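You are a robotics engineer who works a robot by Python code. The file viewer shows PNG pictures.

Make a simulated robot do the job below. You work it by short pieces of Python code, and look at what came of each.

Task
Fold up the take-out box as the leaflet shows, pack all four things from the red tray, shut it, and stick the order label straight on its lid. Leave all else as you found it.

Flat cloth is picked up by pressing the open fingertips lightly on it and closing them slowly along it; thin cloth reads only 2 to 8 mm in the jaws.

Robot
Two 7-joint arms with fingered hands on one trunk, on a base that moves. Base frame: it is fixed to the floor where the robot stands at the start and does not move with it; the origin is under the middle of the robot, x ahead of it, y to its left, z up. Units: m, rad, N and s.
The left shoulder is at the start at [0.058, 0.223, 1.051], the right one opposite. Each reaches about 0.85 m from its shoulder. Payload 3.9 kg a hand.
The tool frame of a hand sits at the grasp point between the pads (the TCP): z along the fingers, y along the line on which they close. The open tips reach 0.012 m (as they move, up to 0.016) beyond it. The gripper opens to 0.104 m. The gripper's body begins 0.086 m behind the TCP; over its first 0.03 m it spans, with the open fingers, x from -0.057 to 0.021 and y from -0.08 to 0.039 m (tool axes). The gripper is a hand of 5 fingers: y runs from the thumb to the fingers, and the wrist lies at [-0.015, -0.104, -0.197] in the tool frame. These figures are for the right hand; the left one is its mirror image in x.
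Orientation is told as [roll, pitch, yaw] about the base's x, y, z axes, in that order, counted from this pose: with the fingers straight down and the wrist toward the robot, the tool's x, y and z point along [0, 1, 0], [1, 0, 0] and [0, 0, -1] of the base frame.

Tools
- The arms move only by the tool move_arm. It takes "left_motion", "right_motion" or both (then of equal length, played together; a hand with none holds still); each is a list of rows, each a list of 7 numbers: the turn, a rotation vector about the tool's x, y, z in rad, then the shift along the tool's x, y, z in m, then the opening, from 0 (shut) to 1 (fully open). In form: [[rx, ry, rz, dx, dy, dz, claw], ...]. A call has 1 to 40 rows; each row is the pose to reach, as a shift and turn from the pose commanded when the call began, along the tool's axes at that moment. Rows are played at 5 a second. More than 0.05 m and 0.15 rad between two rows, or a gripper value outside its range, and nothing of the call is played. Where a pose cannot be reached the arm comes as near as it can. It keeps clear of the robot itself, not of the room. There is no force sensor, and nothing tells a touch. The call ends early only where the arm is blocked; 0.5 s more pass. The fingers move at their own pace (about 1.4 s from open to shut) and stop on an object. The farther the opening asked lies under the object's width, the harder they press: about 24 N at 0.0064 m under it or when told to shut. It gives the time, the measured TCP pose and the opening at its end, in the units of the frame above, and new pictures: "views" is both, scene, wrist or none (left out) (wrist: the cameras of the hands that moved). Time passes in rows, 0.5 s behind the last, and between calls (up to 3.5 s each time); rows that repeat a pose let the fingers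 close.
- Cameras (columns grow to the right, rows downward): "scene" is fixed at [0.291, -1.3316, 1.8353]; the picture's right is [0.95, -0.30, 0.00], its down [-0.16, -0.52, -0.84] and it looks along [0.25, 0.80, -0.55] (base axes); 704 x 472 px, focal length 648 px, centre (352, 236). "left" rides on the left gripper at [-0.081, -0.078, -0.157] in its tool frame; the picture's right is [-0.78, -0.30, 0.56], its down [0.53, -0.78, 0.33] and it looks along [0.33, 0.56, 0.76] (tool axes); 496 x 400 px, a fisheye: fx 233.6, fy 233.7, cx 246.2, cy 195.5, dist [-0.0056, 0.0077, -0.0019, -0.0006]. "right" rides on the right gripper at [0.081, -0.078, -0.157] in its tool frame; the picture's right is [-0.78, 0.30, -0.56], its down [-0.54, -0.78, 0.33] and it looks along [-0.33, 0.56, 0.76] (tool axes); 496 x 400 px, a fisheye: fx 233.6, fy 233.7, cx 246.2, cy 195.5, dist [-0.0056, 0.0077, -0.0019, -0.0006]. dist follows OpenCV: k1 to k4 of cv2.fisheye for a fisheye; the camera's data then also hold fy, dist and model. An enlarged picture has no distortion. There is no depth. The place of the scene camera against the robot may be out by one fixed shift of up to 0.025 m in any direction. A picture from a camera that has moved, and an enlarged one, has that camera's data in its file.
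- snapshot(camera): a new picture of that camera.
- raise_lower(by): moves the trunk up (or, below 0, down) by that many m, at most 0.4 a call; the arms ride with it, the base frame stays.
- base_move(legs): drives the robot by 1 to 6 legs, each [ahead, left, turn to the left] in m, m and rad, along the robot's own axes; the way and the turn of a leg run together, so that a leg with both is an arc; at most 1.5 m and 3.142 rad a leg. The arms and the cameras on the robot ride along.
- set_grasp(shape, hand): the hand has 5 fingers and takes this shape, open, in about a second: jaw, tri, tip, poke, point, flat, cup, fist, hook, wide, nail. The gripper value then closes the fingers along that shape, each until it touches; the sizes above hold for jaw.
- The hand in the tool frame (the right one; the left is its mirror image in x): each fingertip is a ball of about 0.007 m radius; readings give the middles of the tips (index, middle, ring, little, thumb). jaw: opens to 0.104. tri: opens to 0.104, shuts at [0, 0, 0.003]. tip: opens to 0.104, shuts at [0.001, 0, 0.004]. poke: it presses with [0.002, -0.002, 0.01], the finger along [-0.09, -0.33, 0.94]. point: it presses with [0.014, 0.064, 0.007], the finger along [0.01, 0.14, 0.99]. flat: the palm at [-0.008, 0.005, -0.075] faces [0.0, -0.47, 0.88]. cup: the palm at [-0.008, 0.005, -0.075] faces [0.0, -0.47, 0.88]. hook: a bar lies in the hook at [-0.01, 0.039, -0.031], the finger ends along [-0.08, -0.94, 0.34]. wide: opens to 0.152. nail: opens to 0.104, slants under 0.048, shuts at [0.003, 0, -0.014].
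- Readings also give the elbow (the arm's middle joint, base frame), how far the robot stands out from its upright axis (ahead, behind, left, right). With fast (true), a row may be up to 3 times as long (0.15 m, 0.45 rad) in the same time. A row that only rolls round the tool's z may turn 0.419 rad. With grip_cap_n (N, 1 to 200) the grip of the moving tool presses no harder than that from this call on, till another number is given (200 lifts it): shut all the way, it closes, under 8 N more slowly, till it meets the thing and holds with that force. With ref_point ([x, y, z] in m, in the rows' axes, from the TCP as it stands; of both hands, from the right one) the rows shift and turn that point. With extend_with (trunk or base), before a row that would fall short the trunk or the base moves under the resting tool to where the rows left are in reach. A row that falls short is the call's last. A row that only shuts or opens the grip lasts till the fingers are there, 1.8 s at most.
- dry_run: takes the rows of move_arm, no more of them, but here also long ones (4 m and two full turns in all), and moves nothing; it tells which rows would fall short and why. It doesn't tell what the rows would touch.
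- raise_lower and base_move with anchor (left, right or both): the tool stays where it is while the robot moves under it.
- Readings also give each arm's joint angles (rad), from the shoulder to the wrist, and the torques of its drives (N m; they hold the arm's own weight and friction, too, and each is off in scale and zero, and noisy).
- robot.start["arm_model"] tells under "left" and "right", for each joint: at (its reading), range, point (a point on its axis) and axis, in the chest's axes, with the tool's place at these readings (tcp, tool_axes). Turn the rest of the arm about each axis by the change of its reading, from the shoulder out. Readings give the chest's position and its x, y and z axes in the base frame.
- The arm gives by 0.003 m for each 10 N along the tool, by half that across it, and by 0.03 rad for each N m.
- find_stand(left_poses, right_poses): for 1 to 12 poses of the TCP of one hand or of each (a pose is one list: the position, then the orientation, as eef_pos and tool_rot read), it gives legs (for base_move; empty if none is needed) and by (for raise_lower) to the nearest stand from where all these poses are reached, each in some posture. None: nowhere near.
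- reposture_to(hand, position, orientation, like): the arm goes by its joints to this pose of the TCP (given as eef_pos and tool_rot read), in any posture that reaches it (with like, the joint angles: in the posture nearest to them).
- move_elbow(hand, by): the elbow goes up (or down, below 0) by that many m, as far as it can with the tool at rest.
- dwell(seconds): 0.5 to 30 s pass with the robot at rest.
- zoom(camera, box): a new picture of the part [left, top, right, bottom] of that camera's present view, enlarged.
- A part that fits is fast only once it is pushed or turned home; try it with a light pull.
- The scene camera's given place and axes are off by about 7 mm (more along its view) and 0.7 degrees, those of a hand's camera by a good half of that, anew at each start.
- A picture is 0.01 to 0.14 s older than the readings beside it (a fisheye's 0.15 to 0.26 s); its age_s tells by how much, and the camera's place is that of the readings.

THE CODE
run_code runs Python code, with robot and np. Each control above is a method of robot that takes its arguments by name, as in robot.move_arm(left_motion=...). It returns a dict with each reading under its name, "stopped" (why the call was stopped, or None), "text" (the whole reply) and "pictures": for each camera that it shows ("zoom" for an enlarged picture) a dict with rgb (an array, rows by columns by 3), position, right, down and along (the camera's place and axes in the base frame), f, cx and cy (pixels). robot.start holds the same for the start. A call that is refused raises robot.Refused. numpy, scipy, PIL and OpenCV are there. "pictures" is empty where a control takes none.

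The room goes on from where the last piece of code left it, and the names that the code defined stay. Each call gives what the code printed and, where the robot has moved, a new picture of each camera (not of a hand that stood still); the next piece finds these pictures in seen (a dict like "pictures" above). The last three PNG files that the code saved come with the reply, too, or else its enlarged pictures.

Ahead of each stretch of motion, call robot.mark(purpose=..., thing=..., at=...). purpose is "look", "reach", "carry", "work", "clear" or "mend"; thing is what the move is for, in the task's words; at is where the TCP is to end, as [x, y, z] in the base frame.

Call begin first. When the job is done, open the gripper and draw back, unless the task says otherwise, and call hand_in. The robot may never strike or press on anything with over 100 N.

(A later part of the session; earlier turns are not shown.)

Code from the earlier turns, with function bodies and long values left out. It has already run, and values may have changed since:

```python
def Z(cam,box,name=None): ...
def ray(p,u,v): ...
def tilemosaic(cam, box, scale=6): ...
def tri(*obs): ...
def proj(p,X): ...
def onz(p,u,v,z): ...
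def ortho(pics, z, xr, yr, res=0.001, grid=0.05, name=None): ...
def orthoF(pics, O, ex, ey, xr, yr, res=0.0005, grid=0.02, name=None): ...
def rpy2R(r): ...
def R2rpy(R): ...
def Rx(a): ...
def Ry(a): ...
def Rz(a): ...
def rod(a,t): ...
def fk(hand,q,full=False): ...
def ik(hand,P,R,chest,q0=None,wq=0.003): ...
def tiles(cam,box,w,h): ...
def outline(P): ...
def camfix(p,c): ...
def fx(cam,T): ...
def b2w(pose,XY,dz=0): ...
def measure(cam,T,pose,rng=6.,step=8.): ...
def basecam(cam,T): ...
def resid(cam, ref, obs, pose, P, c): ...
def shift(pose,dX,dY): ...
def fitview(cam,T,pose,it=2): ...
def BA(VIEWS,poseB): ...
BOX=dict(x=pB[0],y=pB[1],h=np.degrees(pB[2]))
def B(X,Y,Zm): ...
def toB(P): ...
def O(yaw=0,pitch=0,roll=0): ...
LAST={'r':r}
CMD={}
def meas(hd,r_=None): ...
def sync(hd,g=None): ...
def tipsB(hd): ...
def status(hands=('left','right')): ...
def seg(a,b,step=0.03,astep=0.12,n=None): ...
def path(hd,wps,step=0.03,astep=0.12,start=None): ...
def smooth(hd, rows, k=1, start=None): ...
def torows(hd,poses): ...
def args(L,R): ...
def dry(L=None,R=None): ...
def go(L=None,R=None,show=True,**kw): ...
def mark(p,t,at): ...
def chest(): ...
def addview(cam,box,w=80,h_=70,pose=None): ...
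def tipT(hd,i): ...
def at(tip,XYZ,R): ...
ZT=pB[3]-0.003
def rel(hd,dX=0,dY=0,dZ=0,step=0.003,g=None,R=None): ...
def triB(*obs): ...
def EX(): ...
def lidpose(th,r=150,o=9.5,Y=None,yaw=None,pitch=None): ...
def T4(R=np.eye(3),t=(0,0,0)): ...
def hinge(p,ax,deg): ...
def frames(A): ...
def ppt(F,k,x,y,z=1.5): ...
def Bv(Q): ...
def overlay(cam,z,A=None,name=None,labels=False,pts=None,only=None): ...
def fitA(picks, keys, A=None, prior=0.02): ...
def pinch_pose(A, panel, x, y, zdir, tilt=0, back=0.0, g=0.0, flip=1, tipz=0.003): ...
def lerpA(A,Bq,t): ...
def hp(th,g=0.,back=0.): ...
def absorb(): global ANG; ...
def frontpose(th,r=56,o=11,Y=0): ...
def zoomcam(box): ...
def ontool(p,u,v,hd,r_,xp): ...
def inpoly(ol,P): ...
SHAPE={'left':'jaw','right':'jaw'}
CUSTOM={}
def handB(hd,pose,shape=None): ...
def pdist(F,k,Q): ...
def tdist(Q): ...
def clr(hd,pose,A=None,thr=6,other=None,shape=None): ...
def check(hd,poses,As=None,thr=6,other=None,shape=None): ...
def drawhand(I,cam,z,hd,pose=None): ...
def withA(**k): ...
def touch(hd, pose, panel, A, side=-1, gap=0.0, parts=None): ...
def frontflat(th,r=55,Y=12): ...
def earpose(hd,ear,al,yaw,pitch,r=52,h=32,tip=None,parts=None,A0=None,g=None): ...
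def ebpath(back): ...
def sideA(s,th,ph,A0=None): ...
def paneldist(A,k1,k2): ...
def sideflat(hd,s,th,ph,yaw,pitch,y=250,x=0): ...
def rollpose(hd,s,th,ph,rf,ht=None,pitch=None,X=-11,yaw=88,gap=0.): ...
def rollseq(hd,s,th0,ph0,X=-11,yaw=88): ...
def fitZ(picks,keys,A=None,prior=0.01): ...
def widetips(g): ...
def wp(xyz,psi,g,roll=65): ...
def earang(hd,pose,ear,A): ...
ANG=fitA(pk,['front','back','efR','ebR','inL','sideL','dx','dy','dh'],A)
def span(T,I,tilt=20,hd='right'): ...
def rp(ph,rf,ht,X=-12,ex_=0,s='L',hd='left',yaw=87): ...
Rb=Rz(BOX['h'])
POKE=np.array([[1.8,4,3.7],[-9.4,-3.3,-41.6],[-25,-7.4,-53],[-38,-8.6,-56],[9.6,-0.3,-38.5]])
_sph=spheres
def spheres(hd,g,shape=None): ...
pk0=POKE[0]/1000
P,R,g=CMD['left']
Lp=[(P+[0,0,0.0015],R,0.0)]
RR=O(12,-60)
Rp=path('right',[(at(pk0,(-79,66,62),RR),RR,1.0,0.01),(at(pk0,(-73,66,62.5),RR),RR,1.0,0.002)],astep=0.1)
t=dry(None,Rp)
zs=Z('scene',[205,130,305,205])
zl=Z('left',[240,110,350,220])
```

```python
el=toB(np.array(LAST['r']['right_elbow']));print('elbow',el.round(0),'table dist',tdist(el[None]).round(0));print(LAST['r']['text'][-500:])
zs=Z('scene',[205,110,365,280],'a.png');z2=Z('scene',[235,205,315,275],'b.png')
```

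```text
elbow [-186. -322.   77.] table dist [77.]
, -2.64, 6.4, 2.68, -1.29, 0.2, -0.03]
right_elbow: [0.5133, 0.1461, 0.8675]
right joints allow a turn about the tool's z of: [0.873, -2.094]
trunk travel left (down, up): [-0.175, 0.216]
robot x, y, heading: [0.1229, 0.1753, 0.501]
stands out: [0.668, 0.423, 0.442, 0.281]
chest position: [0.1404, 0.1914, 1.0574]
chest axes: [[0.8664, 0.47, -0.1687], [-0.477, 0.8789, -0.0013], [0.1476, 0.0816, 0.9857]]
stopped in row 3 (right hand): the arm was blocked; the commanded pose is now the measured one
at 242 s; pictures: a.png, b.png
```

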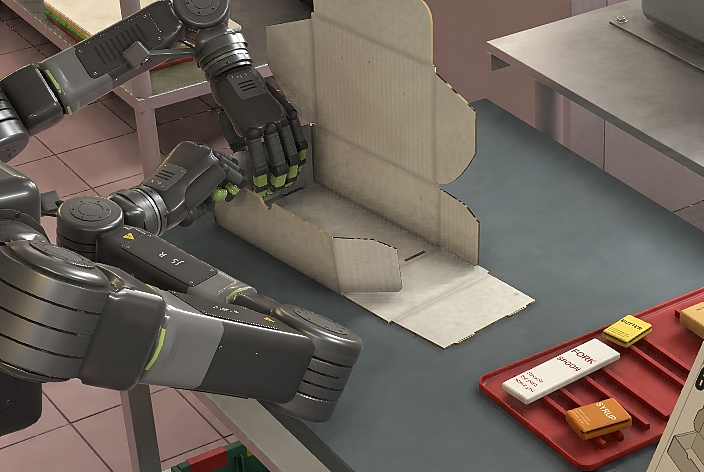

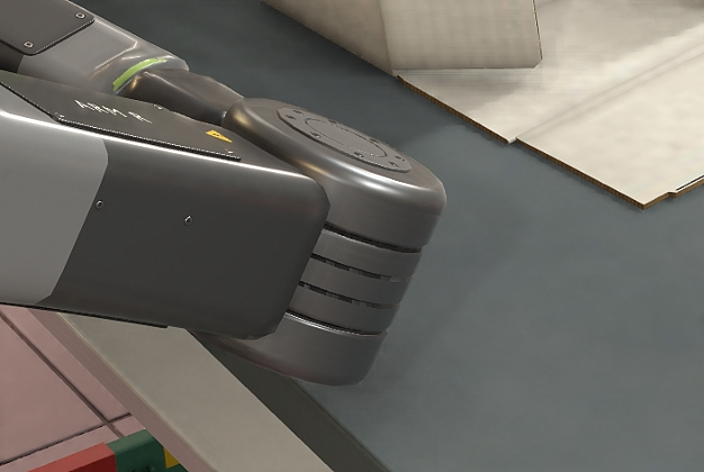

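```python
zs=Z('scene',[205,110,365,280],'s1.png')
sc=robot.snapshot(camera='scene')['pictures']['scene']
from PIL import Image
Image.fromarray(sc['rgb']).save('s0.png')
pl=robot.snapshot(camera='left')['pictures']['left']
pr=robot.snapshot(camera='right')['pictures']['right']
Image.fromarray(np.hstack([pl['rgb'],pr['rgb']])).resize((1984,800)).save('lr.png')
status()
print(LAST['r']['text'])
```

```text
t 242.3 stopped stopped in row 3 (right hand): the arm was blocked; the commanded pose is now the measured one
left tcp [ -8.9 119.6  25.2] err [ 1.1 -0.3  2.4] rot err [-0.  -0.1 -0.2] w 0.0123 q [ 1.25  0.49 -0.65  1.04  1.61 -1.7  -1.3 ]
   index [-14.5 106.6  22.4] middle [  2.7 109.   25.1] thumb [-10.4 127.5  21.6] tq [12.57, 1.71, 2.74, 2.94, 0.94, -0.19, 0.0]
right tcp [-79.   56.6  64.1] err [0. 0. 0.] rot err [0. 0. 0.] w 0.0 q [ 1.14  0.03 -1.54  1.85 -0.52 -1.6   1.4 ]
   index [-78.3  59.1  62.7] middle [-111.6   35.1   91.9] thumb [-111.7   51.6   88.5] tq [11.5, -2.64, 6.4, 2.68, -1.29, 0.2, -0.03]
time: 242.3
left_eef_pos: [0.548, 0.6203, 0.8152]
left_tool_rot: [0.001, -0.134, -1.213]
left_width: 0.0123
left_shape: jaw
left_fingertips: [[-0.0062, 0.0122, 0.0044], [0.0111, 0.011, 0.0015], [0.0269, 0.0138, -0.0006], [0.0431, 0.0173, -0.0127], [-0.0011, -0.0084, 0.0025]]
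left_joint angles: [1.25, 0.487, -0.651, 1.045, 1.614, -1.703, -1.297]
left_joint torques: [12.57, 1.71, 2.74, 2.94, 0.94, -0.19, 0.0]
left_elbow: [0.2345, 0.6574, 0.9235]
right_eef_pos: [0.5004, 0.539, 0.8541]
right_tool_rot: [-0.017, -0.864, 0.678]
right_width: 0.0
right_shape: poke
right_fingertips: [[0.0021, 0.0, 0.002], [-0.0091, -0.0036, -0.047], [-0.0252, -0.0071, -0.055], [-0.0383, -0.0081, -0.0619], [0.0065, -0.0024, -0.0406]]
right_joint angles: [1.136, 0.031, -1.538, 1.848, -0.525, -1.6, 1.396]
right_joint torques: [11.5, -2.64, 6.4, 2.68, -1.29, 0.2, -0.03]
right_elbow: [0.5133, 0.1461, 0.8675]
right joints allow a turn about the tool's z of: [0.873, -2.094]
trunk travel left (down, up): [-0.175, 0.216]
robot x, y, heading: [0.1229, 0.1753, 0.501]
stands out: [0.668, 0.423, 0.442, 0.281]
chest position: [0.1404, 0.1914, 1.0574]
chest axes: [[0.8664, 0.47, -0.1687], [-0.477, 0.8789, -0.0013], [0.1476, 0.0816, 0.9857]]
stopped in row 3 (right hand): the arm was blocked; the commanded pose is now the measured one
at 242 s; pictures: s1.png, s0.png, lr.png
```

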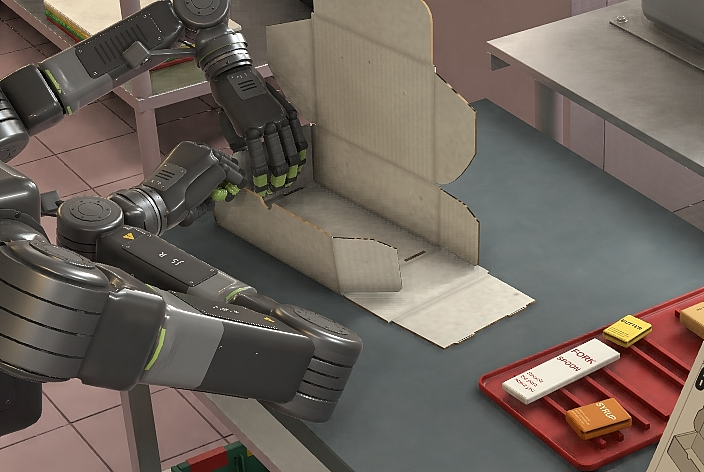

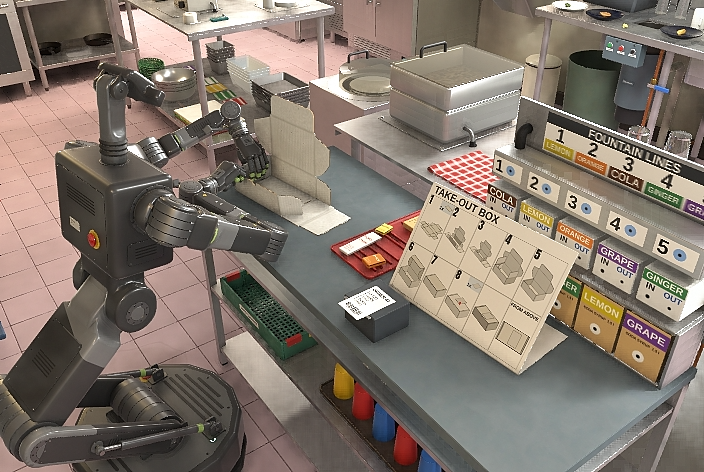

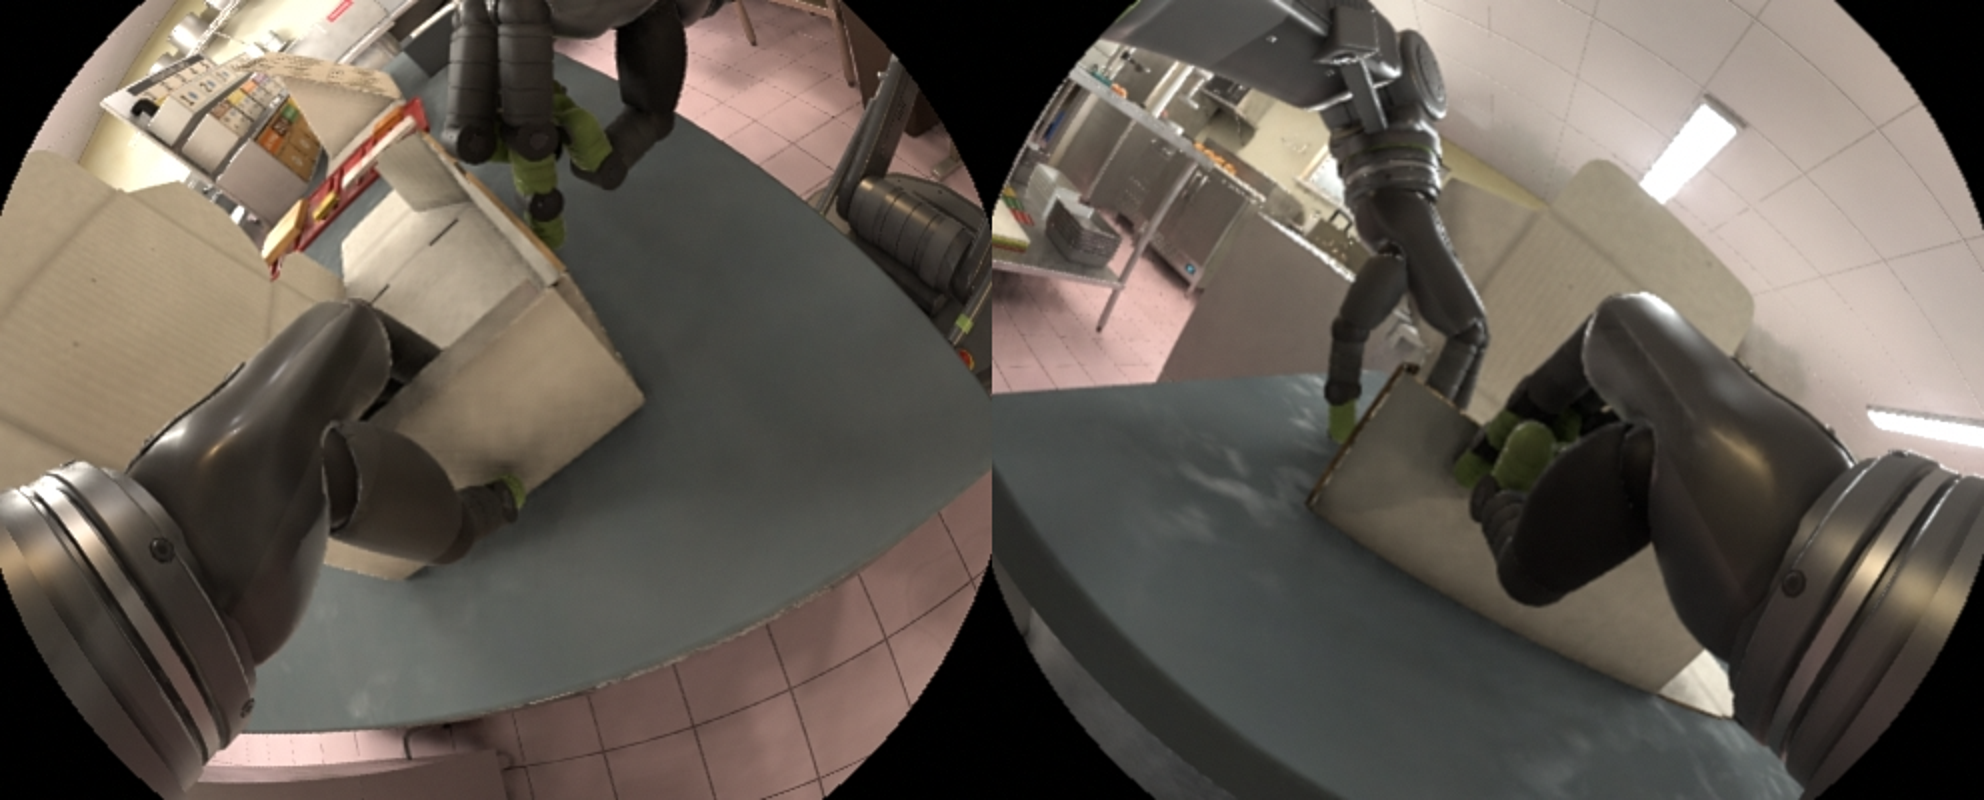

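```python
import dis
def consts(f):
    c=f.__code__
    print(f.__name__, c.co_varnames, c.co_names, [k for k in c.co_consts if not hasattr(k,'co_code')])
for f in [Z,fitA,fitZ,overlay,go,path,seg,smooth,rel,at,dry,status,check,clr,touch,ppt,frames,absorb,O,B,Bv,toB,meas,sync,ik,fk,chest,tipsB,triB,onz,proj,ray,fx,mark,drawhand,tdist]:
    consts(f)
print(type(zs), zs.keys() if hasattr(zs,'keys') else '')
```

```text
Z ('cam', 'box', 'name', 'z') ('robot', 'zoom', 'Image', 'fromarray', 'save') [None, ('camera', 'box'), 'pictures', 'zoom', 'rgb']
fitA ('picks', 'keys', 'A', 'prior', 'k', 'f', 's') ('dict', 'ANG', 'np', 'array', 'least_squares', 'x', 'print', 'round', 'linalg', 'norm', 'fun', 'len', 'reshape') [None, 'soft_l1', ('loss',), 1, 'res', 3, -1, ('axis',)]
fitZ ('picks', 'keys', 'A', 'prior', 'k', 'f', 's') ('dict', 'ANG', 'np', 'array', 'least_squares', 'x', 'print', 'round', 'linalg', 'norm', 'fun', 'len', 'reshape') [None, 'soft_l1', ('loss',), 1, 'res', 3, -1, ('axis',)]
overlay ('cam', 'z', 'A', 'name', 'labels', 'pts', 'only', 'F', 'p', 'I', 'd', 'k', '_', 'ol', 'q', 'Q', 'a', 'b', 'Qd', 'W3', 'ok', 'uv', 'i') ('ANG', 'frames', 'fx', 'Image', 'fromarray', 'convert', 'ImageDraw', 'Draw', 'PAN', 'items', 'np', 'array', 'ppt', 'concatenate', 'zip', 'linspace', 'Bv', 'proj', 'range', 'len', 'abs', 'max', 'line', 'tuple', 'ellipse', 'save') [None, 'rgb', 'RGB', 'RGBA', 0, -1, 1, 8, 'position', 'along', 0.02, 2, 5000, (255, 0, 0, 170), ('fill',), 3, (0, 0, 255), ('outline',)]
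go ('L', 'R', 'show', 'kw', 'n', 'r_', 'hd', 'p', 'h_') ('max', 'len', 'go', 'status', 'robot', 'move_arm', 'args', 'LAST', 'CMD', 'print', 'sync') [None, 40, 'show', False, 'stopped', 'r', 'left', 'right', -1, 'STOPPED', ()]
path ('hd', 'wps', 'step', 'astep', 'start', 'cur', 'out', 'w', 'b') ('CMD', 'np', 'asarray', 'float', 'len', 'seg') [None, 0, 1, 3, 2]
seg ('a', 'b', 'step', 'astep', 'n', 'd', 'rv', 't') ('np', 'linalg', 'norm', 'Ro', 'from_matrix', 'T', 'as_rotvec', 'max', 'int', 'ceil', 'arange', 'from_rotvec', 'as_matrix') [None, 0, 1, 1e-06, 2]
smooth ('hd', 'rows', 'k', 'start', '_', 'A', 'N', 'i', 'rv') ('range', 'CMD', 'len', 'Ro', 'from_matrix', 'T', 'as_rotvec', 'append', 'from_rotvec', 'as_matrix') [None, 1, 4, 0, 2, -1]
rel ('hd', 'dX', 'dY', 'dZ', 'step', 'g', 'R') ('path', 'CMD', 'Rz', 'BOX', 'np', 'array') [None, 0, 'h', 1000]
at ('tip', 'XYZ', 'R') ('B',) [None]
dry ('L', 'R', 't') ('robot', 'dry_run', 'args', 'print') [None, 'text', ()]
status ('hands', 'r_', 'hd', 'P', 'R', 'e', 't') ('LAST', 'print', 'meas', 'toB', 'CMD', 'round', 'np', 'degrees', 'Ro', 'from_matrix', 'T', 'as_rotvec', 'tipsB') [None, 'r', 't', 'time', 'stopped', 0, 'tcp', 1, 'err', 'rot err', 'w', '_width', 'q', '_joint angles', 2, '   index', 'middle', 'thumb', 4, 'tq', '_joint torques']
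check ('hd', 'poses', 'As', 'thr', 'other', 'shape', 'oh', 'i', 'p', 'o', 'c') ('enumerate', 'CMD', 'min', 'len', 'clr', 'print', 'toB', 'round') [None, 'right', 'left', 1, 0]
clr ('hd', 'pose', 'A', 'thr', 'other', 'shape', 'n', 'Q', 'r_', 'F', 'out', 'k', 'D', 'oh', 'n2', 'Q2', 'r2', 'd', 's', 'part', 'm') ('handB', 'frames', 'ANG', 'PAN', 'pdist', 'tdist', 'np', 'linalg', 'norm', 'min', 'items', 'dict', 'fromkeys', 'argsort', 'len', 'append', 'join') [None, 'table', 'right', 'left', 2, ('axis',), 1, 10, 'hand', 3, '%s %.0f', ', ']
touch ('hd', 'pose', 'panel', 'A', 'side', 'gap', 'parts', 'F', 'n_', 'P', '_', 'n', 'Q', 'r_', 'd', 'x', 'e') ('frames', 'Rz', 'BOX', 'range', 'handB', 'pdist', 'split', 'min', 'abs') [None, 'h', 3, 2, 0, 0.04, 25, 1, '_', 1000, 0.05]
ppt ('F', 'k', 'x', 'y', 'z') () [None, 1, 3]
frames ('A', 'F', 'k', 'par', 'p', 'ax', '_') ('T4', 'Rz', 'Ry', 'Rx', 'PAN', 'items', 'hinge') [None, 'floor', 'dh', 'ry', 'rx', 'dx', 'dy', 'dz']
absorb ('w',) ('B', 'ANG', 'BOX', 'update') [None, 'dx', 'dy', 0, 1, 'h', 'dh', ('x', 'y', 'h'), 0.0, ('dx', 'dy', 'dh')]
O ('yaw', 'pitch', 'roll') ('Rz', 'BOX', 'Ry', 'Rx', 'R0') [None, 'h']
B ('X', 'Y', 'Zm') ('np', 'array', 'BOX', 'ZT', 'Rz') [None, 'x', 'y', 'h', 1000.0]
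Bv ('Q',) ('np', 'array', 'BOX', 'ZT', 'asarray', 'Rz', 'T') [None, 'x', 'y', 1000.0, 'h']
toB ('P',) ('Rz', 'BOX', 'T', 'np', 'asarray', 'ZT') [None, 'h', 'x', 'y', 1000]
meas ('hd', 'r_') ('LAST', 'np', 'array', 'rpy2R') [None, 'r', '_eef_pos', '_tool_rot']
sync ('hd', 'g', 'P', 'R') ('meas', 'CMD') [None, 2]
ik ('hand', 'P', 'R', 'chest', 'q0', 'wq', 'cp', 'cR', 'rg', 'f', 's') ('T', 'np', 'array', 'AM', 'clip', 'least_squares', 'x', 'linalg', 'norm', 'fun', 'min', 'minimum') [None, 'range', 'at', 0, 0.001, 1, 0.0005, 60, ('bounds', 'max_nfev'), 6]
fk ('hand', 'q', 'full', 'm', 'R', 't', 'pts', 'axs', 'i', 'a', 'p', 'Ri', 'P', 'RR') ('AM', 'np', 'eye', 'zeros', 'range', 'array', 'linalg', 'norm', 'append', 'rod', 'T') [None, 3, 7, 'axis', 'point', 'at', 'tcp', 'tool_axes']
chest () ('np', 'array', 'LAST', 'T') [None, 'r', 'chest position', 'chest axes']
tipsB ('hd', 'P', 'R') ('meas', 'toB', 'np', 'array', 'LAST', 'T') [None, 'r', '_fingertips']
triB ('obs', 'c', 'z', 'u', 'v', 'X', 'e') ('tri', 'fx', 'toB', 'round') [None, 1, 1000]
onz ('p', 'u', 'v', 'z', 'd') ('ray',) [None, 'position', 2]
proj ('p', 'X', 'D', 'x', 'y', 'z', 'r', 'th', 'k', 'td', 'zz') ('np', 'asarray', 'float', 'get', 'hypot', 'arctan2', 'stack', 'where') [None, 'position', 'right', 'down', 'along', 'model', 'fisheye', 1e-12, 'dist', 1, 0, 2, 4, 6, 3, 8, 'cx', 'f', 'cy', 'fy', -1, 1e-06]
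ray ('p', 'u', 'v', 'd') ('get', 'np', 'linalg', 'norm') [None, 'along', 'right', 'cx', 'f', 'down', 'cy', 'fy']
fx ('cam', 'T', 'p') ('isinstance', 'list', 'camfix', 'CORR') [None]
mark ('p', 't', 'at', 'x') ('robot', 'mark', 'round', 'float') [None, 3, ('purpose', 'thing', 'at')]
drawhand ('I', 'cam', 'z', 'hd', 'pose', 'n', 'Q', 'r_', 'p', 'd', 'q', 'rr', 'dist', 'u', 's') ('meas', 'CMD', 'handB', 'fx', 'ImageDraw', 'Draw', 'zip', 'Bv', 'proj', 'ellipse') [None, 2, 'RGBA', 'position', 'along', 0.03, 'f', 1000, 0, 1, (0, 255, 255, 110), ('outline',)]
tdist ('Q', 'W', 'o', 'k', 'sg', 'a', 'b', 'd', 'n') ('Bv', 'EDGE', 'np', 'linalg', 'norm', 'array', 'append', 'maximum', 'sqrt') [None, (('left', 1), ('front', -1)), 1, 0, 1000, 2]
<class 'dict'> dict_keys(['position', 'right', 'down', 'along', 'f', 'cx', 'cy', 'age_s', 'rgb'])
at 242 s; pictures: none, as the robot has not moved
```

```python
za=Z('scene',[232,150,360,236],'a.png')
zb=Z('scene',[232,90,360,176],'b.png')
overlay('scene',za,withA(dh=9,dx=18),'c.png')
```

```text
at 242 s; pictures: a.png, b.png, c.png
```

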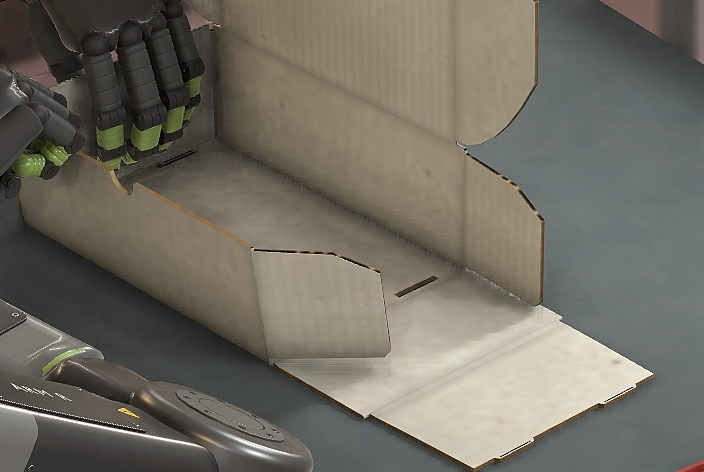

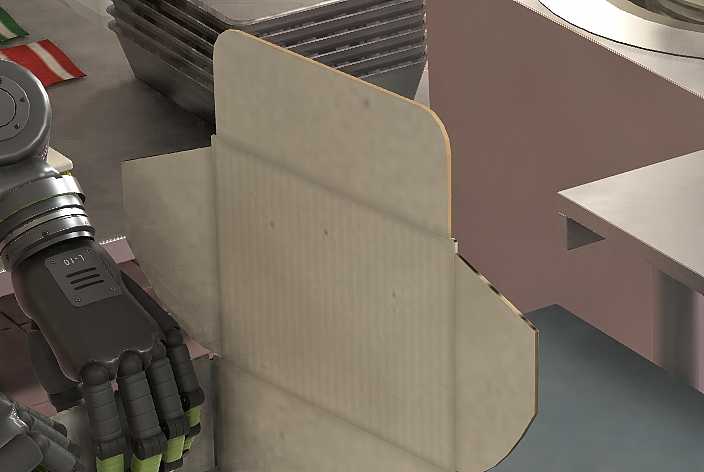

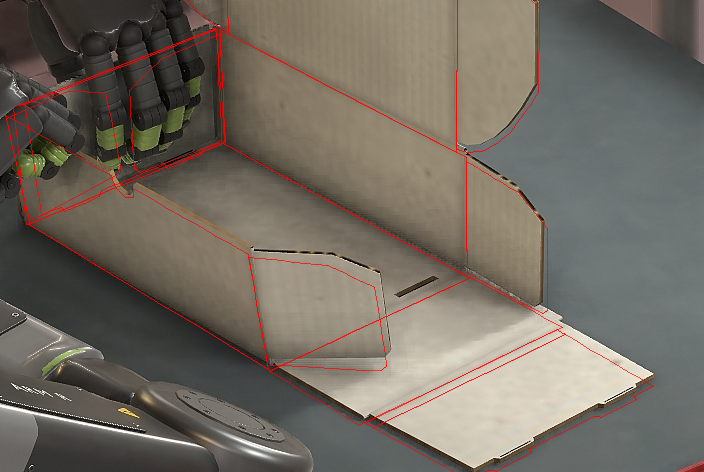

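```python
pk=[('scene',za,654,375,'inR',68.4,-279.4),('scene',za,474,469,'inR',-68.4,-279.4),('scene',za,252,248,'front',-152.3,-115),('scene',za,273,363,'floor',-74.3,-117),
('scene',za,465,149,'back',152.7,-115),('scene',za,22,220,'front',-74.3,115),('scene',za,216,25,'back',152.7,115),('scene',za,563,319,'sideR',75.4,-196.5),('scene',za,364,418,'sideR',-75.4,-196.5),
('scene',za,382,272,'efR',-134,-185.1),('scene',za,543,220,'ebR',134,-185.1),('scene',zb,456,240,'lid',298,-106.5),('scene',zb,212,136,'lid',298,106.5),('scene',zb,538,331,'dustR',266.8,-176.2),('scene',zb,122,161,'dustL',266.8,176.2)]
A1=fitA(pk,['dx','dy','dh','front','back','lid','sideR','efR','ebR','dustR','dustL'],withA(dh=9,dx=18))
overlay('scene',za,A1,'c.png')
zc=Z('scene',[236,150,284,182],'a.png')
zl=Z('left',[150,80,370,260],'b.png')
```

```text
{'dx': np.float64(19.1), 'dy': np.float64(6.4), 'dh': np.float64(10.3), 'front': np.float64(85.2), 'back': np.float64(86.0), 'lid': np.float64(2.0), 'sideR': np.float64(0.2), 'efR': np.float64(41.9), 'ebR': np.float64(3.6), 'dustR': np.float64(1.4), 'dustL': np.float64(14.9)} res [0.2 0.6 0.3 0.8 1.  2.7 0.7 1.2 0.3 0.3 0.8 0.9 0.7 0.5 0.2]
at 242 s; pictures: c.png, a.png, b.png
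```

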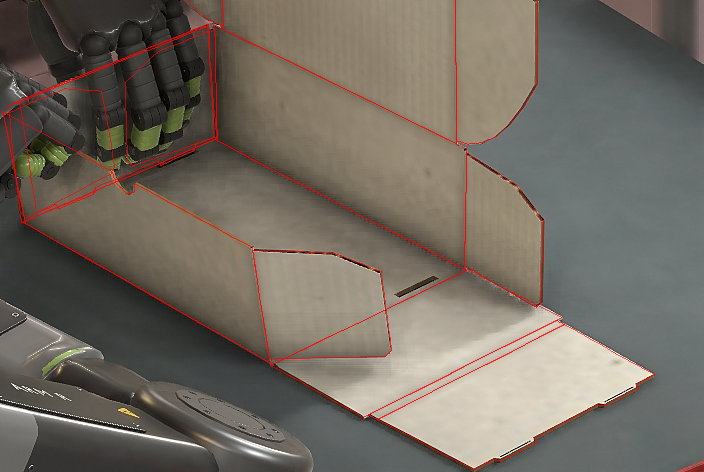

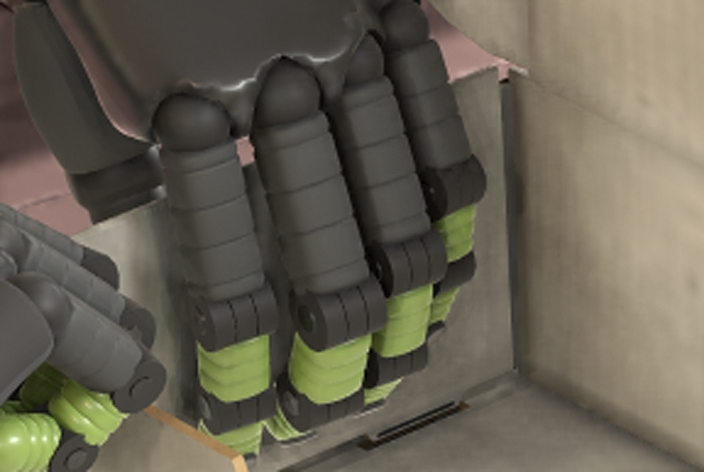

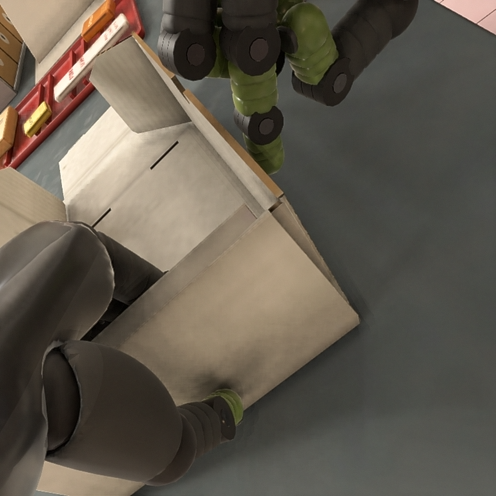

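```python
ANG.update(A1); absorb(); print(BOX); status()
print(pk0)
q=np.array(LAST['r']['right_joint angles'])
print([type(x) for x in fk('right',q,True)])
o=ik('right',CMD['right'][0],CMD['right'][1],chest(),q); print(o)
cp,cR=chest()
f=fk('right',q,True)
print([ (toB(cp+cR@p)).round(0) for p in f[2]])
print(toB(LAST['r']['right_elbow']))
```

```text
{'x': np.float64(0.6090614916677166), 'y': np.float64(0.5209566719316244), 'h': np.float64(27.992452257494158)}
t 242.3 stopped stopped in row 3 (right hand): the arm was blocked; the commanded pose is now the measured one
left tcp [ -7.3 116.4  25.2] err [ 1.1 -0.5  2.4] rot err [-0.  -0.1 -0.2] w 0.0123 q [ 1.25  0.49 -0.65  1.04  1.61 -1.7  -1.3 ]
   index [-15.1 104.6  22.4] middle [  2.3 103.9  25.1] thumb [ -7.3 124.4  21.6] tq [12.57, 1.71, 2.74, 2.94, 0.94, -0.19, 0.0]
right tcp [-87.5  66.9  64.1] err [0. 0. 0.] rot err [0. 0. 0.] w 0.0 q [ 1.14  0.03 -1.54  1.85 -0.52 -1.6   1.4 ]
   index [-86.3  69.3  62.7] middle [-123.4   51.6   91.9] thumb [-120.6   67.9   88.5] tq [11.5, -2.64, 6.4, 2.68, -1.29, 0.2, -0.03]
[0.0018 0.004  0.0037]
[<class 'numpy.ndarray'>, <class 'numpy.ndarray'>, <class 'numpy.ndarray'>, <class 'numpy.ndarray'>]
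(array([ 1.13414546,  0.03477357, -1.53933494,  1.84524406, -0.52658363,
       -1.59446579,  1.40111839]), np.float64(4.7406379881656217e-07), np.float64(0.4126642149101445))
[array([-530., -225.,  261.]), array([-529., -295.,  261.]), array([-448., -297.,  206.]), array([-259., -282.,   76.]), array([-261., -184.,   81.]), array([-301.,   15.,  115.]), array([-246.,   25.,  111.])]
[-260.49924543 -286.05581782   77.45375523]
at 242 s; pictures: none, as the robot has not moved
```

```python
def elb(hd,rows,q=None,show=True):
    q=np.array(LAST['r'][hd+'_joint angles']) if q is None else q
    cp,cR=chest(); out=[]
    for p in rows:
        q,e,m=ik(hd,p[0],p[1],chest(),q)
        f=fk(hd,q,True); out.append((toB(cp+cR@f[2][3]).round(0),round(float(e)*1000,1),round(float(m),2)))
    if show:
        for o in out: print(o)
    return q
for yaw,pit,rol in [(15,-19,0),(15,-10,0),(30,-19,0),(45,-19,0),(0,-19,0),(45,-10,0),(30,-30,0),(60,-19,0)]:
    R=O(yaw,pit,rol); P=at(pk0,(-56,111,88),R)
    print(yaw,pit,clr('right',(P,R,1.0),thr=25,other=CMD['left']))
    elb('right',[(P,R,1.0)])
```

```text
15 -19 {'front': 'index_tip 16, index 24', 'efL': 'index_tip 1, index 16', 'sideL': 'index_tip -1, index 13', 'rimL': 'index_tip -6, index 10', 'inL': 'index_tip -6, index 10', 'hand': 'fist -4, index 5, index_tip 8'}
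(array([-240., -226.,  122.]), 0.0, 0.25)
15 -10 {'front': 'index_tip 16', 'efL': 'index_tip 1, index 16', 'sideL': 'index_tip -1, index 13', 'rimL': 'index_tip -6, index 10', 'inL': 'index_tip -6, index 10', 'hand': 'fist -10, index 2, index_tip 7'}
(array([-241., -208.,  132.]), 0.1, 0.2)
30 -19 {'front': 'index_tip 16, index 24', 'efL': 'index_tip 1, index 16', 'sideL': 'index_tip -1, index 13', 'rimL': 'index_tip -6, index 10', 'inL': 'index_tip -6, index 10', 'hand': 'fist -5, index 6, index_tip 8'}
(array([-228., -268.,  134.]), 0.1, 0.39)
45 -19 {'front': 'index_tip 16, index 24', 'efL': 'index_tip 1, index 16', 'sideL': 'index_tip -1, index 13', 'rimL': 'index_tip -6, index 10', 'inL': 'index_tip -6, index 10', 'hand': 'fist -7, index 6, index_tip 8'}
(array([-222., -301.,  146.]), 0.1, 0.49)
0 -19 {'front': 'index_tip 16, index 25', 'efL': 'index_tip 1, index 16', 'sideL': 'index_tip -1, index 13', 'rimL': 'index_tip -6, index 10', 'inL': 'index_tip -6, index 10', 'hand': 'fist -1, index 5, index_tip 8'}
(array([-256., -181.,  120.]), 0.0, 0.11)
45 -10 {'front': 'index_tip 16', 'efL': 'index_tip 1, index 16', 'sideL': 'index_tip -1, index 13', 'rimL': 'index_tip -6, index 10', 'inL': 'index_tip -6, index 10', 'hand': 'fist -12, index 4, index_tip 8'}
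(array([-226., -263.,  139.]), 0.1, 0.37)
30 -30 {'front': 'index_tip 16, index 22, fist 25', 'efL': 'index_tip 1, index 16', 'sideL': 'index_tip -1, index 13', 'rimL': 'index_tip -6, index 10', 'inL': 'index_tip -6, index 10', 'hand': 'fist 2, index 9, index_tip 9'}
(array([-228., -294.,  131.]), 0.1, 0.47)
60 -19 {'front': 'index_tip 16, index 24', 'efL': 'index_tip 1, index 16', 'sideL': 'index_tip -1, index 13', 'rimL': 'index_tip -6, index 10', 'inL': 'index_tip -6, index 10', 'hand': 'fist -9, index 6, index_tip 8'}
(array([-228., -305.,  131.]), 0.2, 0.5)
at 242 s; pictures: none, as the robot has not moved
```

```python
for yaw,pit,X in [(20,-32,-60),(10,-32,-60),(20,-38,-58),(20,-28,-62)]:
    R=O(yaw,pit,0); P=at(pk0,(X,111,88),R)
    print(yaw,pit,clr('right',(P,R,1.0),thr=20,other=CMD['left']))
    elb('right',[(P,R,1.0)])
Rp=O(22,-32,0)
R1=O(20,-44,0)
wps=[(at(pk0,(-98,72,92),R1),R1,1.0,0.02),(at(pk0,(-82,95,108),Rp),Rp,1.0,0.02),(at(pk0,(-60,111,100),Rp),Rp,1.0,0.015)]
rowsR=smooth('right',path('right',wps,astep=0.1))
check('right',rowsR,thr=10)
elb('right',rowsR); dry(None,rowsR)
```

```text
20 -32 {'front': 'index_tip 13, index 19', 'efL': 'index_tip 1, index 16', 'sideL': 'index_tip -1, index 13', 'rimL': 'index_tip -6, index 9', 'inL': 'index_tip -6, index 9', 'hand': 'fist 8, index 13, index_tip 13'}
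(array([-238., -263.,  114.]), 0.0, 0.37)
10 -32 {'front': 'index_tip 13, index 19', 'efL': 'index_tip 1, index 16', 'sideL': 'index_tip -1, index 13', 'rimL': 'index_tip -6, index 9', 'inL': 'index_tip -6, index 9', 'hand': 'fist 10, index 13, index_tip 13'}
(array([-248., -228.,  106.]), 0.0, 0.26)
20 -38 {'front': 'index_tip 14, index 19', 'efL': 'index_tip 1, index 16', 'sideL': 'index_tip -1, index 13', 'rimL': 'index_tip -6, index 9', 'inL': 'index_tip -6, index 9', 'hand': 'fist 11, index_tip 12, index 13'}
(array([-239., -271.,  110.]), 0.0, 0.4)
20 -28 {'front': 'index_tip 11, index 19', 'efL': 'index_tip 1, index 16', 'sideL': 'index_tip -1, index 13', 'rimL': 'index_tip -6, index 10', 'inL': 'index_tip -6, index 10', 'hand': 'fist 7, index 14, index_tip 15'}
(array([-237., -257.,  117.]), 0.0, 0.35)
0 [-95.  68.  78.] {'front': 'index_tip -1'}
1 [-99.  70.  90.] {'front': 'index_tip 8'}
6 [-64. 107. 101.] {'sideL': 'index_tip 10', 'rimL': 'index_tip 6', 'inL': 'index_tip 6'}
(array([-253., -297.,   85.]), 0.0, 0.46)
(array([-247., -305.,   95.]), 0.0, 0.5)
(array([-242., -301.,  104.]), 0.0, 0.49)
(array([-236., -291.,  114.]), 0.0, 0.46)
(array([-233., -282.,  121.]), 0.0, 0.43)
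(array([-232., -275.,  125.]), 0.0, 0.41)
(array([-232., -269.,  126.]), 0.0, 0.39)
every row is in reach
right fingertips at the last pose, as now bent (base frame): [[0.501, 0.585, 0.89], [0.491, 0.556, 0.929], [0.499, 0.54, 0.934], [0.506, 0.528, 0.94], [0.482, 0.568, 0.925]]
at 242 s; pictures: scene
```

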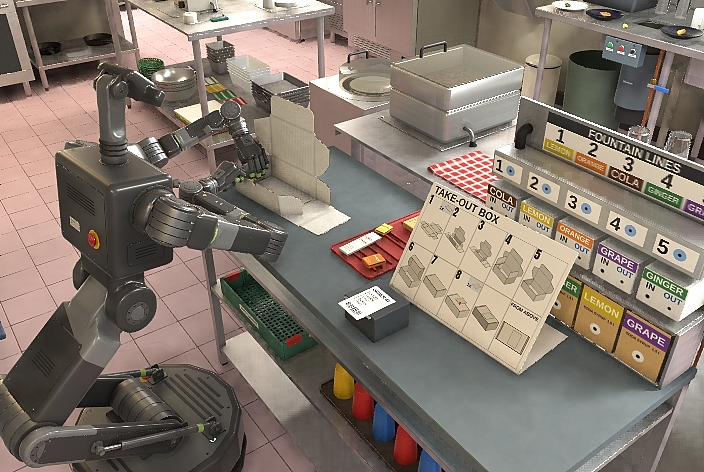

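```python
mark('mend','right elbow off the table',CMD['right'][0])
r=robot.move_elbow(hand='right',by=0.07); LAST['r']=r; print(r['stopped'], toB(r['right_elbow']).round(0))
mark('reach','left rim of the take-out box',rowsR[-1][0])
go(None,rowsR)
print(toB(LAST['r']['right_elbow']).round(0))
zc=Z('scene',[225,125,305,179],'a.png')
zl=Z('left',[150,60,370,240],'b.png')
```

```text
None [-227. -278.  141.]
t 245.9 stopped None
right tcp [-65.2 104.7 100.1] err [-0.9 -2.7 -1. ] rot err [0.3 0.1 0. ] w 0.0 q [ 1.5   0.03 -1.51  1.78  0.17 -1.4   1.4 ]
   index [-63.2 108.1  98. ] middle [-87.7  85.6 137.9] thumb [-89.5 101.7 133.2] tq [14.42, -0.64, 7.46, 0.78, -1.23, 0.2, 0.05]
[-211. -283.  187.]
at 246 s; pictures: scene, right, a.png, b.png
```

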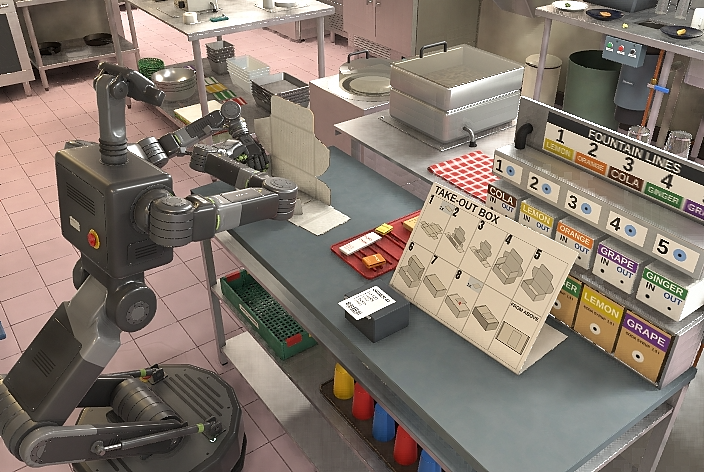

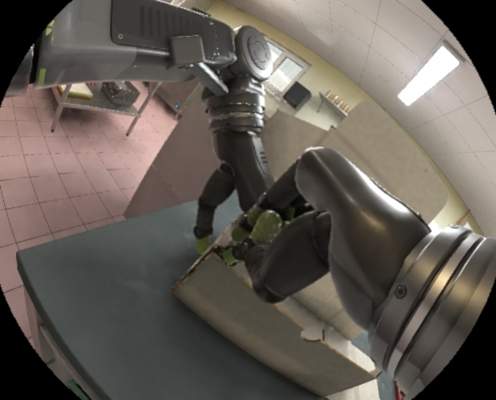

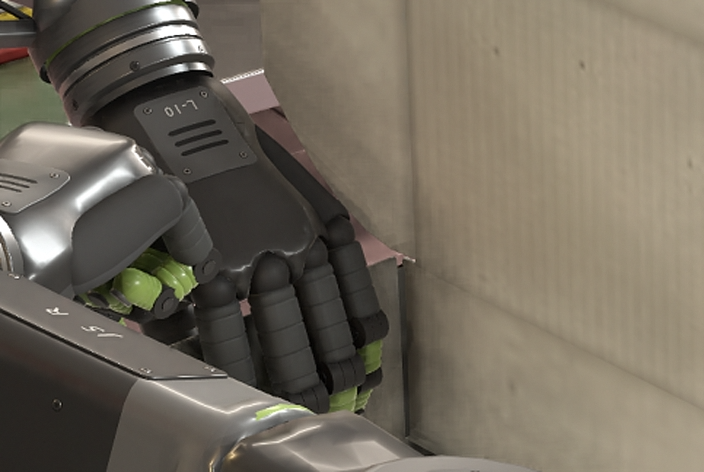

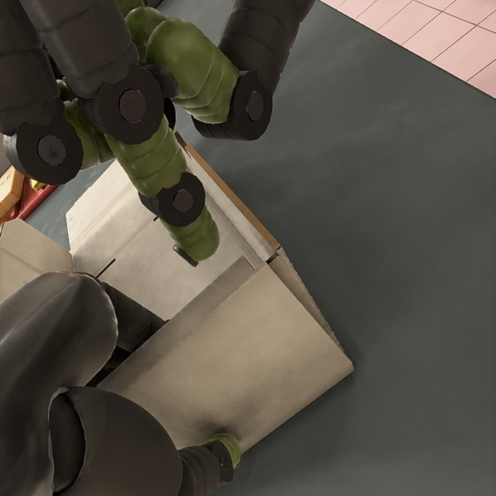

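```python
zr=Z('right',[165,195,275,305],'a.png')
zl=Z('left',[215,100,325,210],'b.png')
overlay('right',zr,ANG,'c.png',only=['front','sideL','rimL','inL','efL'])
overlay('left',zl,ANG,'d.png',only=['front','sideL','rimL','inL','efL'])
Is=[Image.open(n).convert('RGB') for n in ['a.png','c.png','b.png','d.png']]
drawhand(Is[1],'right',zr,'right'); drawhand(Is[3],'left',zl,'right')
W=Image.new('RGB',(992,992))
for i,I in enumerate(Is): W.paste(I,((i%2)*496,(i//2)*496))
W.save('e.png')
import os
for n in ['a.png','b.png','c.png','d.png']: os.remove(n)
```

```text
at 246 s; pictures: e.png
```

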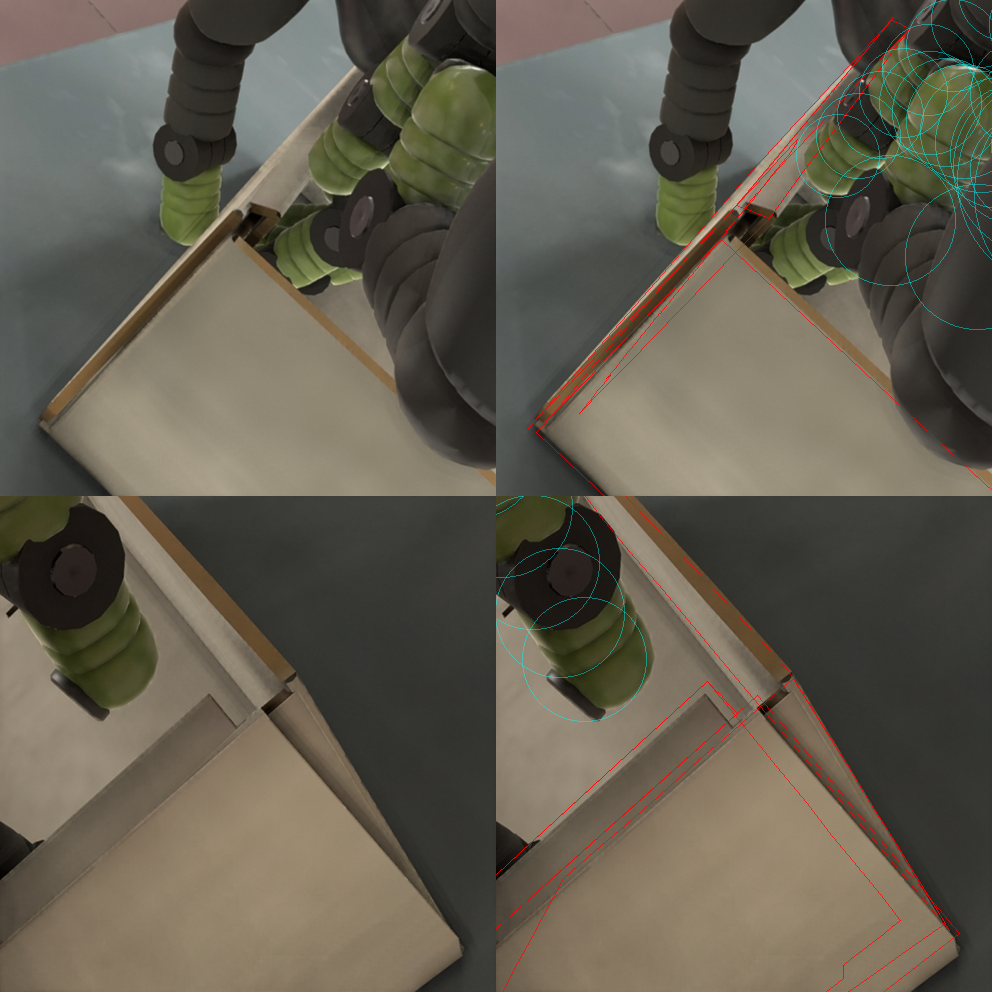

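```python
print('outer',triB(('right',zr,250,203),('left',zl,237,232)))
print('inner',triB(('right',zr,280,211),('left',zl,209,198)))
print('tip',triB(('right',zr,338,165),('left',zl,115,175)))
print('front top outer',triB(('right',zr,243,250),('left',zl,294,177)))
print('side top front',triB(('right',zr,240,208),('left',zl,262,211)))
print('side bottom front',triB(('right',zr,42,420),('left',zl,463,456)))
```

```text
outer (array([-69.3, 116.4,  80.3]), array([1.1, 1.1]))
inner (array([-69.5, 110.8,  83.9]), array([1., 1.]))
tip (array([-61.9, 108.3,  96.2]), array([1.3, 1.3]))
front top outer (array([-80.1, 111.9,  78. ]), array([1.7, 1.7]))
side top front (array([-73.9, 117.4,  81. ]), array([1.1, 1.1]))
side bottom front (array([-72.1, 117.8,   0.3]), array([1.7, 1.7]))
at 246 s; pictures: none, as the robot has not moved
```

```python
wps=[(at(pk0,(-57,114,95),Rp),Rp,1.0,0.006),(at(pk0,(-57,114,85),Rp),Rp,1.0,0.0035)]
rowsR=path('right',wps)
mark('work','left rim of the take-out box: press the tabs into the slots',rowsR[-1][0])
go(None,rowsR); status(['left'])
zr=Z('right',[165,195,275,305],'a.png')
zl=Z('left',[215,100,325,210],'b.png')
zc=Z('scene',[236,150,284,182],'c.png')
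```

```text
t 247.2 stopped None
right tcp [-61.6 107.2  90.7] err [-0.4 -3.1  4.6] rot err [0.5 0.1 0.2] w 0.0 q [ 1.48  0.02 -1.52  1.75  0.14 -1.38  1.41]
   index [-59.7 110.6  88.6] middle [-84.2  87.9 128.4] thumb [-86.  104.1 123.7] tq [11.76, -1.71, 5.12, 0.06, 0.12, 0.32, -0.08]
t 247.2 stopped None
left tcp [ -7.2 116.5  25.1] err [ 1.1 -0.4  2.3] rot err [-0.  -0.1 -0.2] w 0.0123 q [ 1.25  0.48 -0.65  1.04  1.61 -1.7  -1.3 ]
   index [-15.  104.7  22.3] middle [  2.3 104.   25. ] thumb [ -7.3 124.5  21.5] tq [12.73, 0.52, 2.58, 2.99, 1.32, -0.23, 0.01]
at 247 s; pictures: scene, right, a.png, b.png, c.png
```

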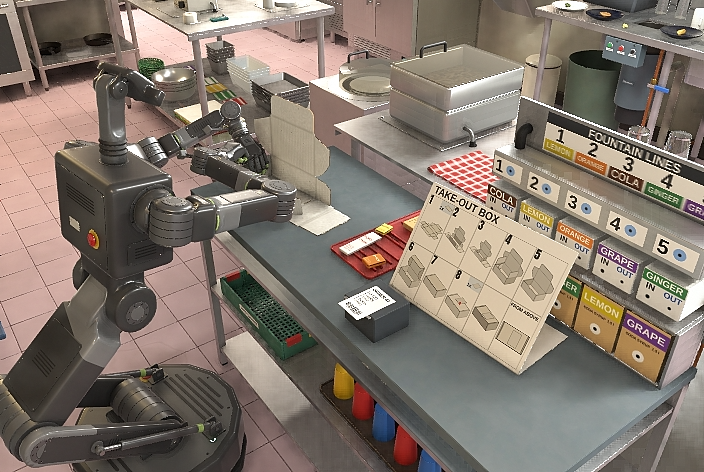

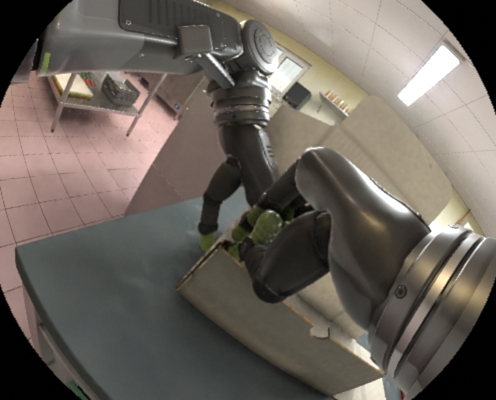

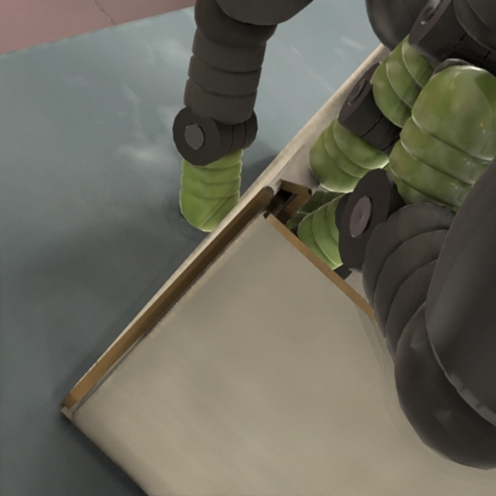

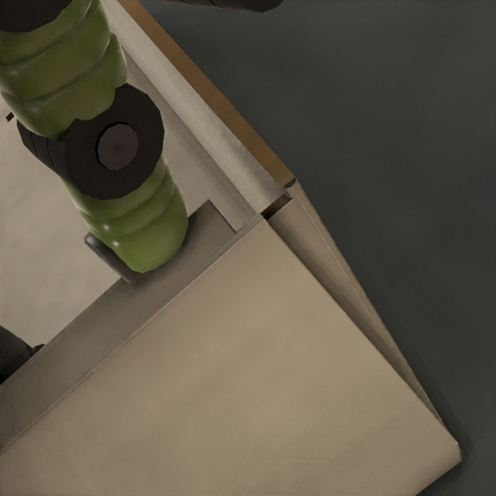

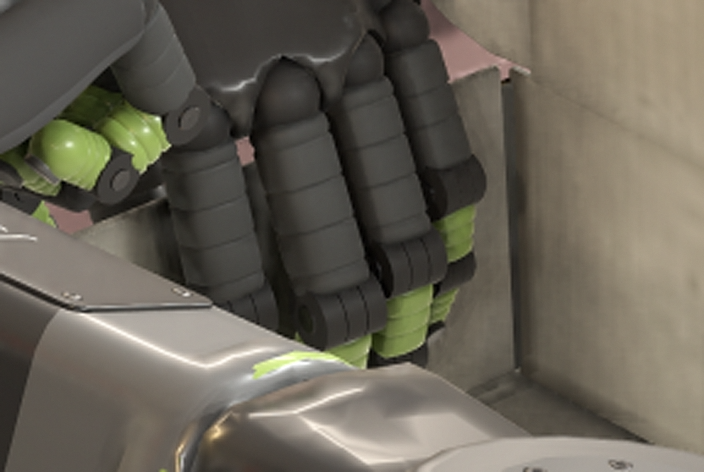

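```python
print('outer',triB(('right',zr,280,180),('left',zl,236,234)))
print('inner',triB(('right',zr,310,188),('left',zl,209,200)))
print('tip',triB(('right',zr,338,165),('left',zl,145,230)))
print('front top outer',triB(('right',zr,271,226),('left',zl,293,178)))
print('side top front',triB(('right',zr,270,185),('left',zl,261,213)))
z2=Z('right',[215,220,250,255],'a.png')
z3=Z('left',[245,125,295,175],'b.png')
```

```text
outer (array([-69.8, 119. ,  81.3]), array([0.2, 0.2]))
inner (array([-69.9, 113.6,  84.7]), array([0.1, 0.1]))
tip (array([-60.3, 112.1,  87.3]), array([0.2, 0.2]))
front top outer (array([-80.5, 115.1,  79. ]), array([0.5, 0.5]))
side top front (array([-74.3, 119.9,  81.8]), array([0.1, 0.1]))
at 247 s; pictures: a.png, b.png
```

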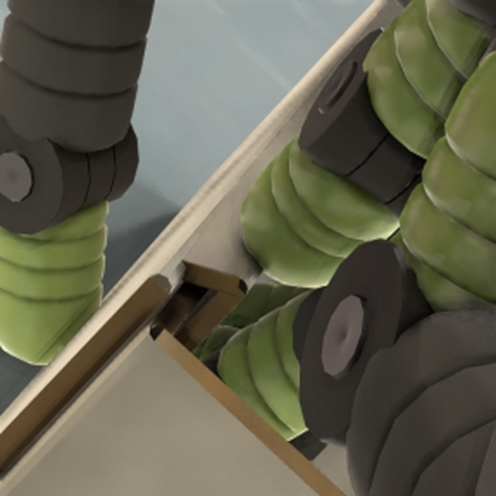

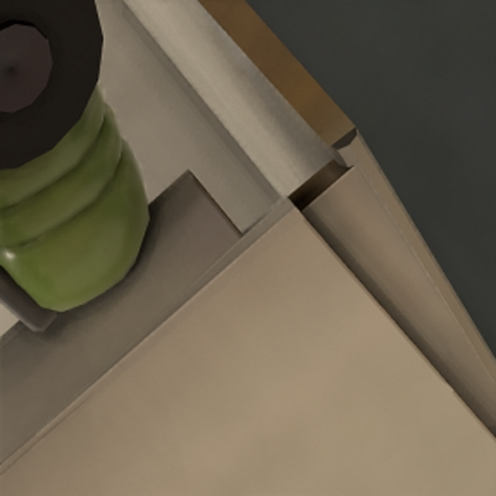

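```python
I=Image.fromarray(za['rgb'])
a=I.crop((140,135,220,185)).resize((960,600),Image.BICUBIC)
b=I.crop((380,260,460,310)).resize((960,600),Image.BICUBIC)
from PIL import ImageDraw
p=fx('scene',za)
def drawl(Im,ox,oy,pts,col):
    d=ImageDraw.Draw(Im)
    for Q in pts:
        uv=proj(p,Bv(np.array(Q,float)))
        d.line([((u+0.5-ox)*12,(v+0.5-oy)*12) for u,v in uv],fill=col)
drawl(a,140,135,[[(15,Y,3),(22,Y,3)] for Y in (105,110,115)]+[[(58,Y,3),(65,Y,3)] for Y in (105,110,115)],(255,0,0))
drawl(b,380,260,[[(15,-Y,3),(22,-Y,3)] for Y in (105,110,115)]+[[(58,-Y,3),(65,-Y,3)] for Y in (105,110,115)],(255,0,0))
W=Image.new('RGB',(960,1200)); W.paste(a.point(lambda v:min(255,v*2)),(0,0)); W.paste(b,(0,600)); W.save('e.png')
for u,v in [(395,294),(399,297),(434,276),(438,279)]:
    print(toB(onz(p,u,v,ZT+0.003)).round(1))
```

```text
[  24.8 -109.4    3. ]
[  24.1 -113.7    3. ]
[  54.7 -110.1    3. ]
[  54.  -114.4    3. ]
at 247 s; pictures: e.png
```

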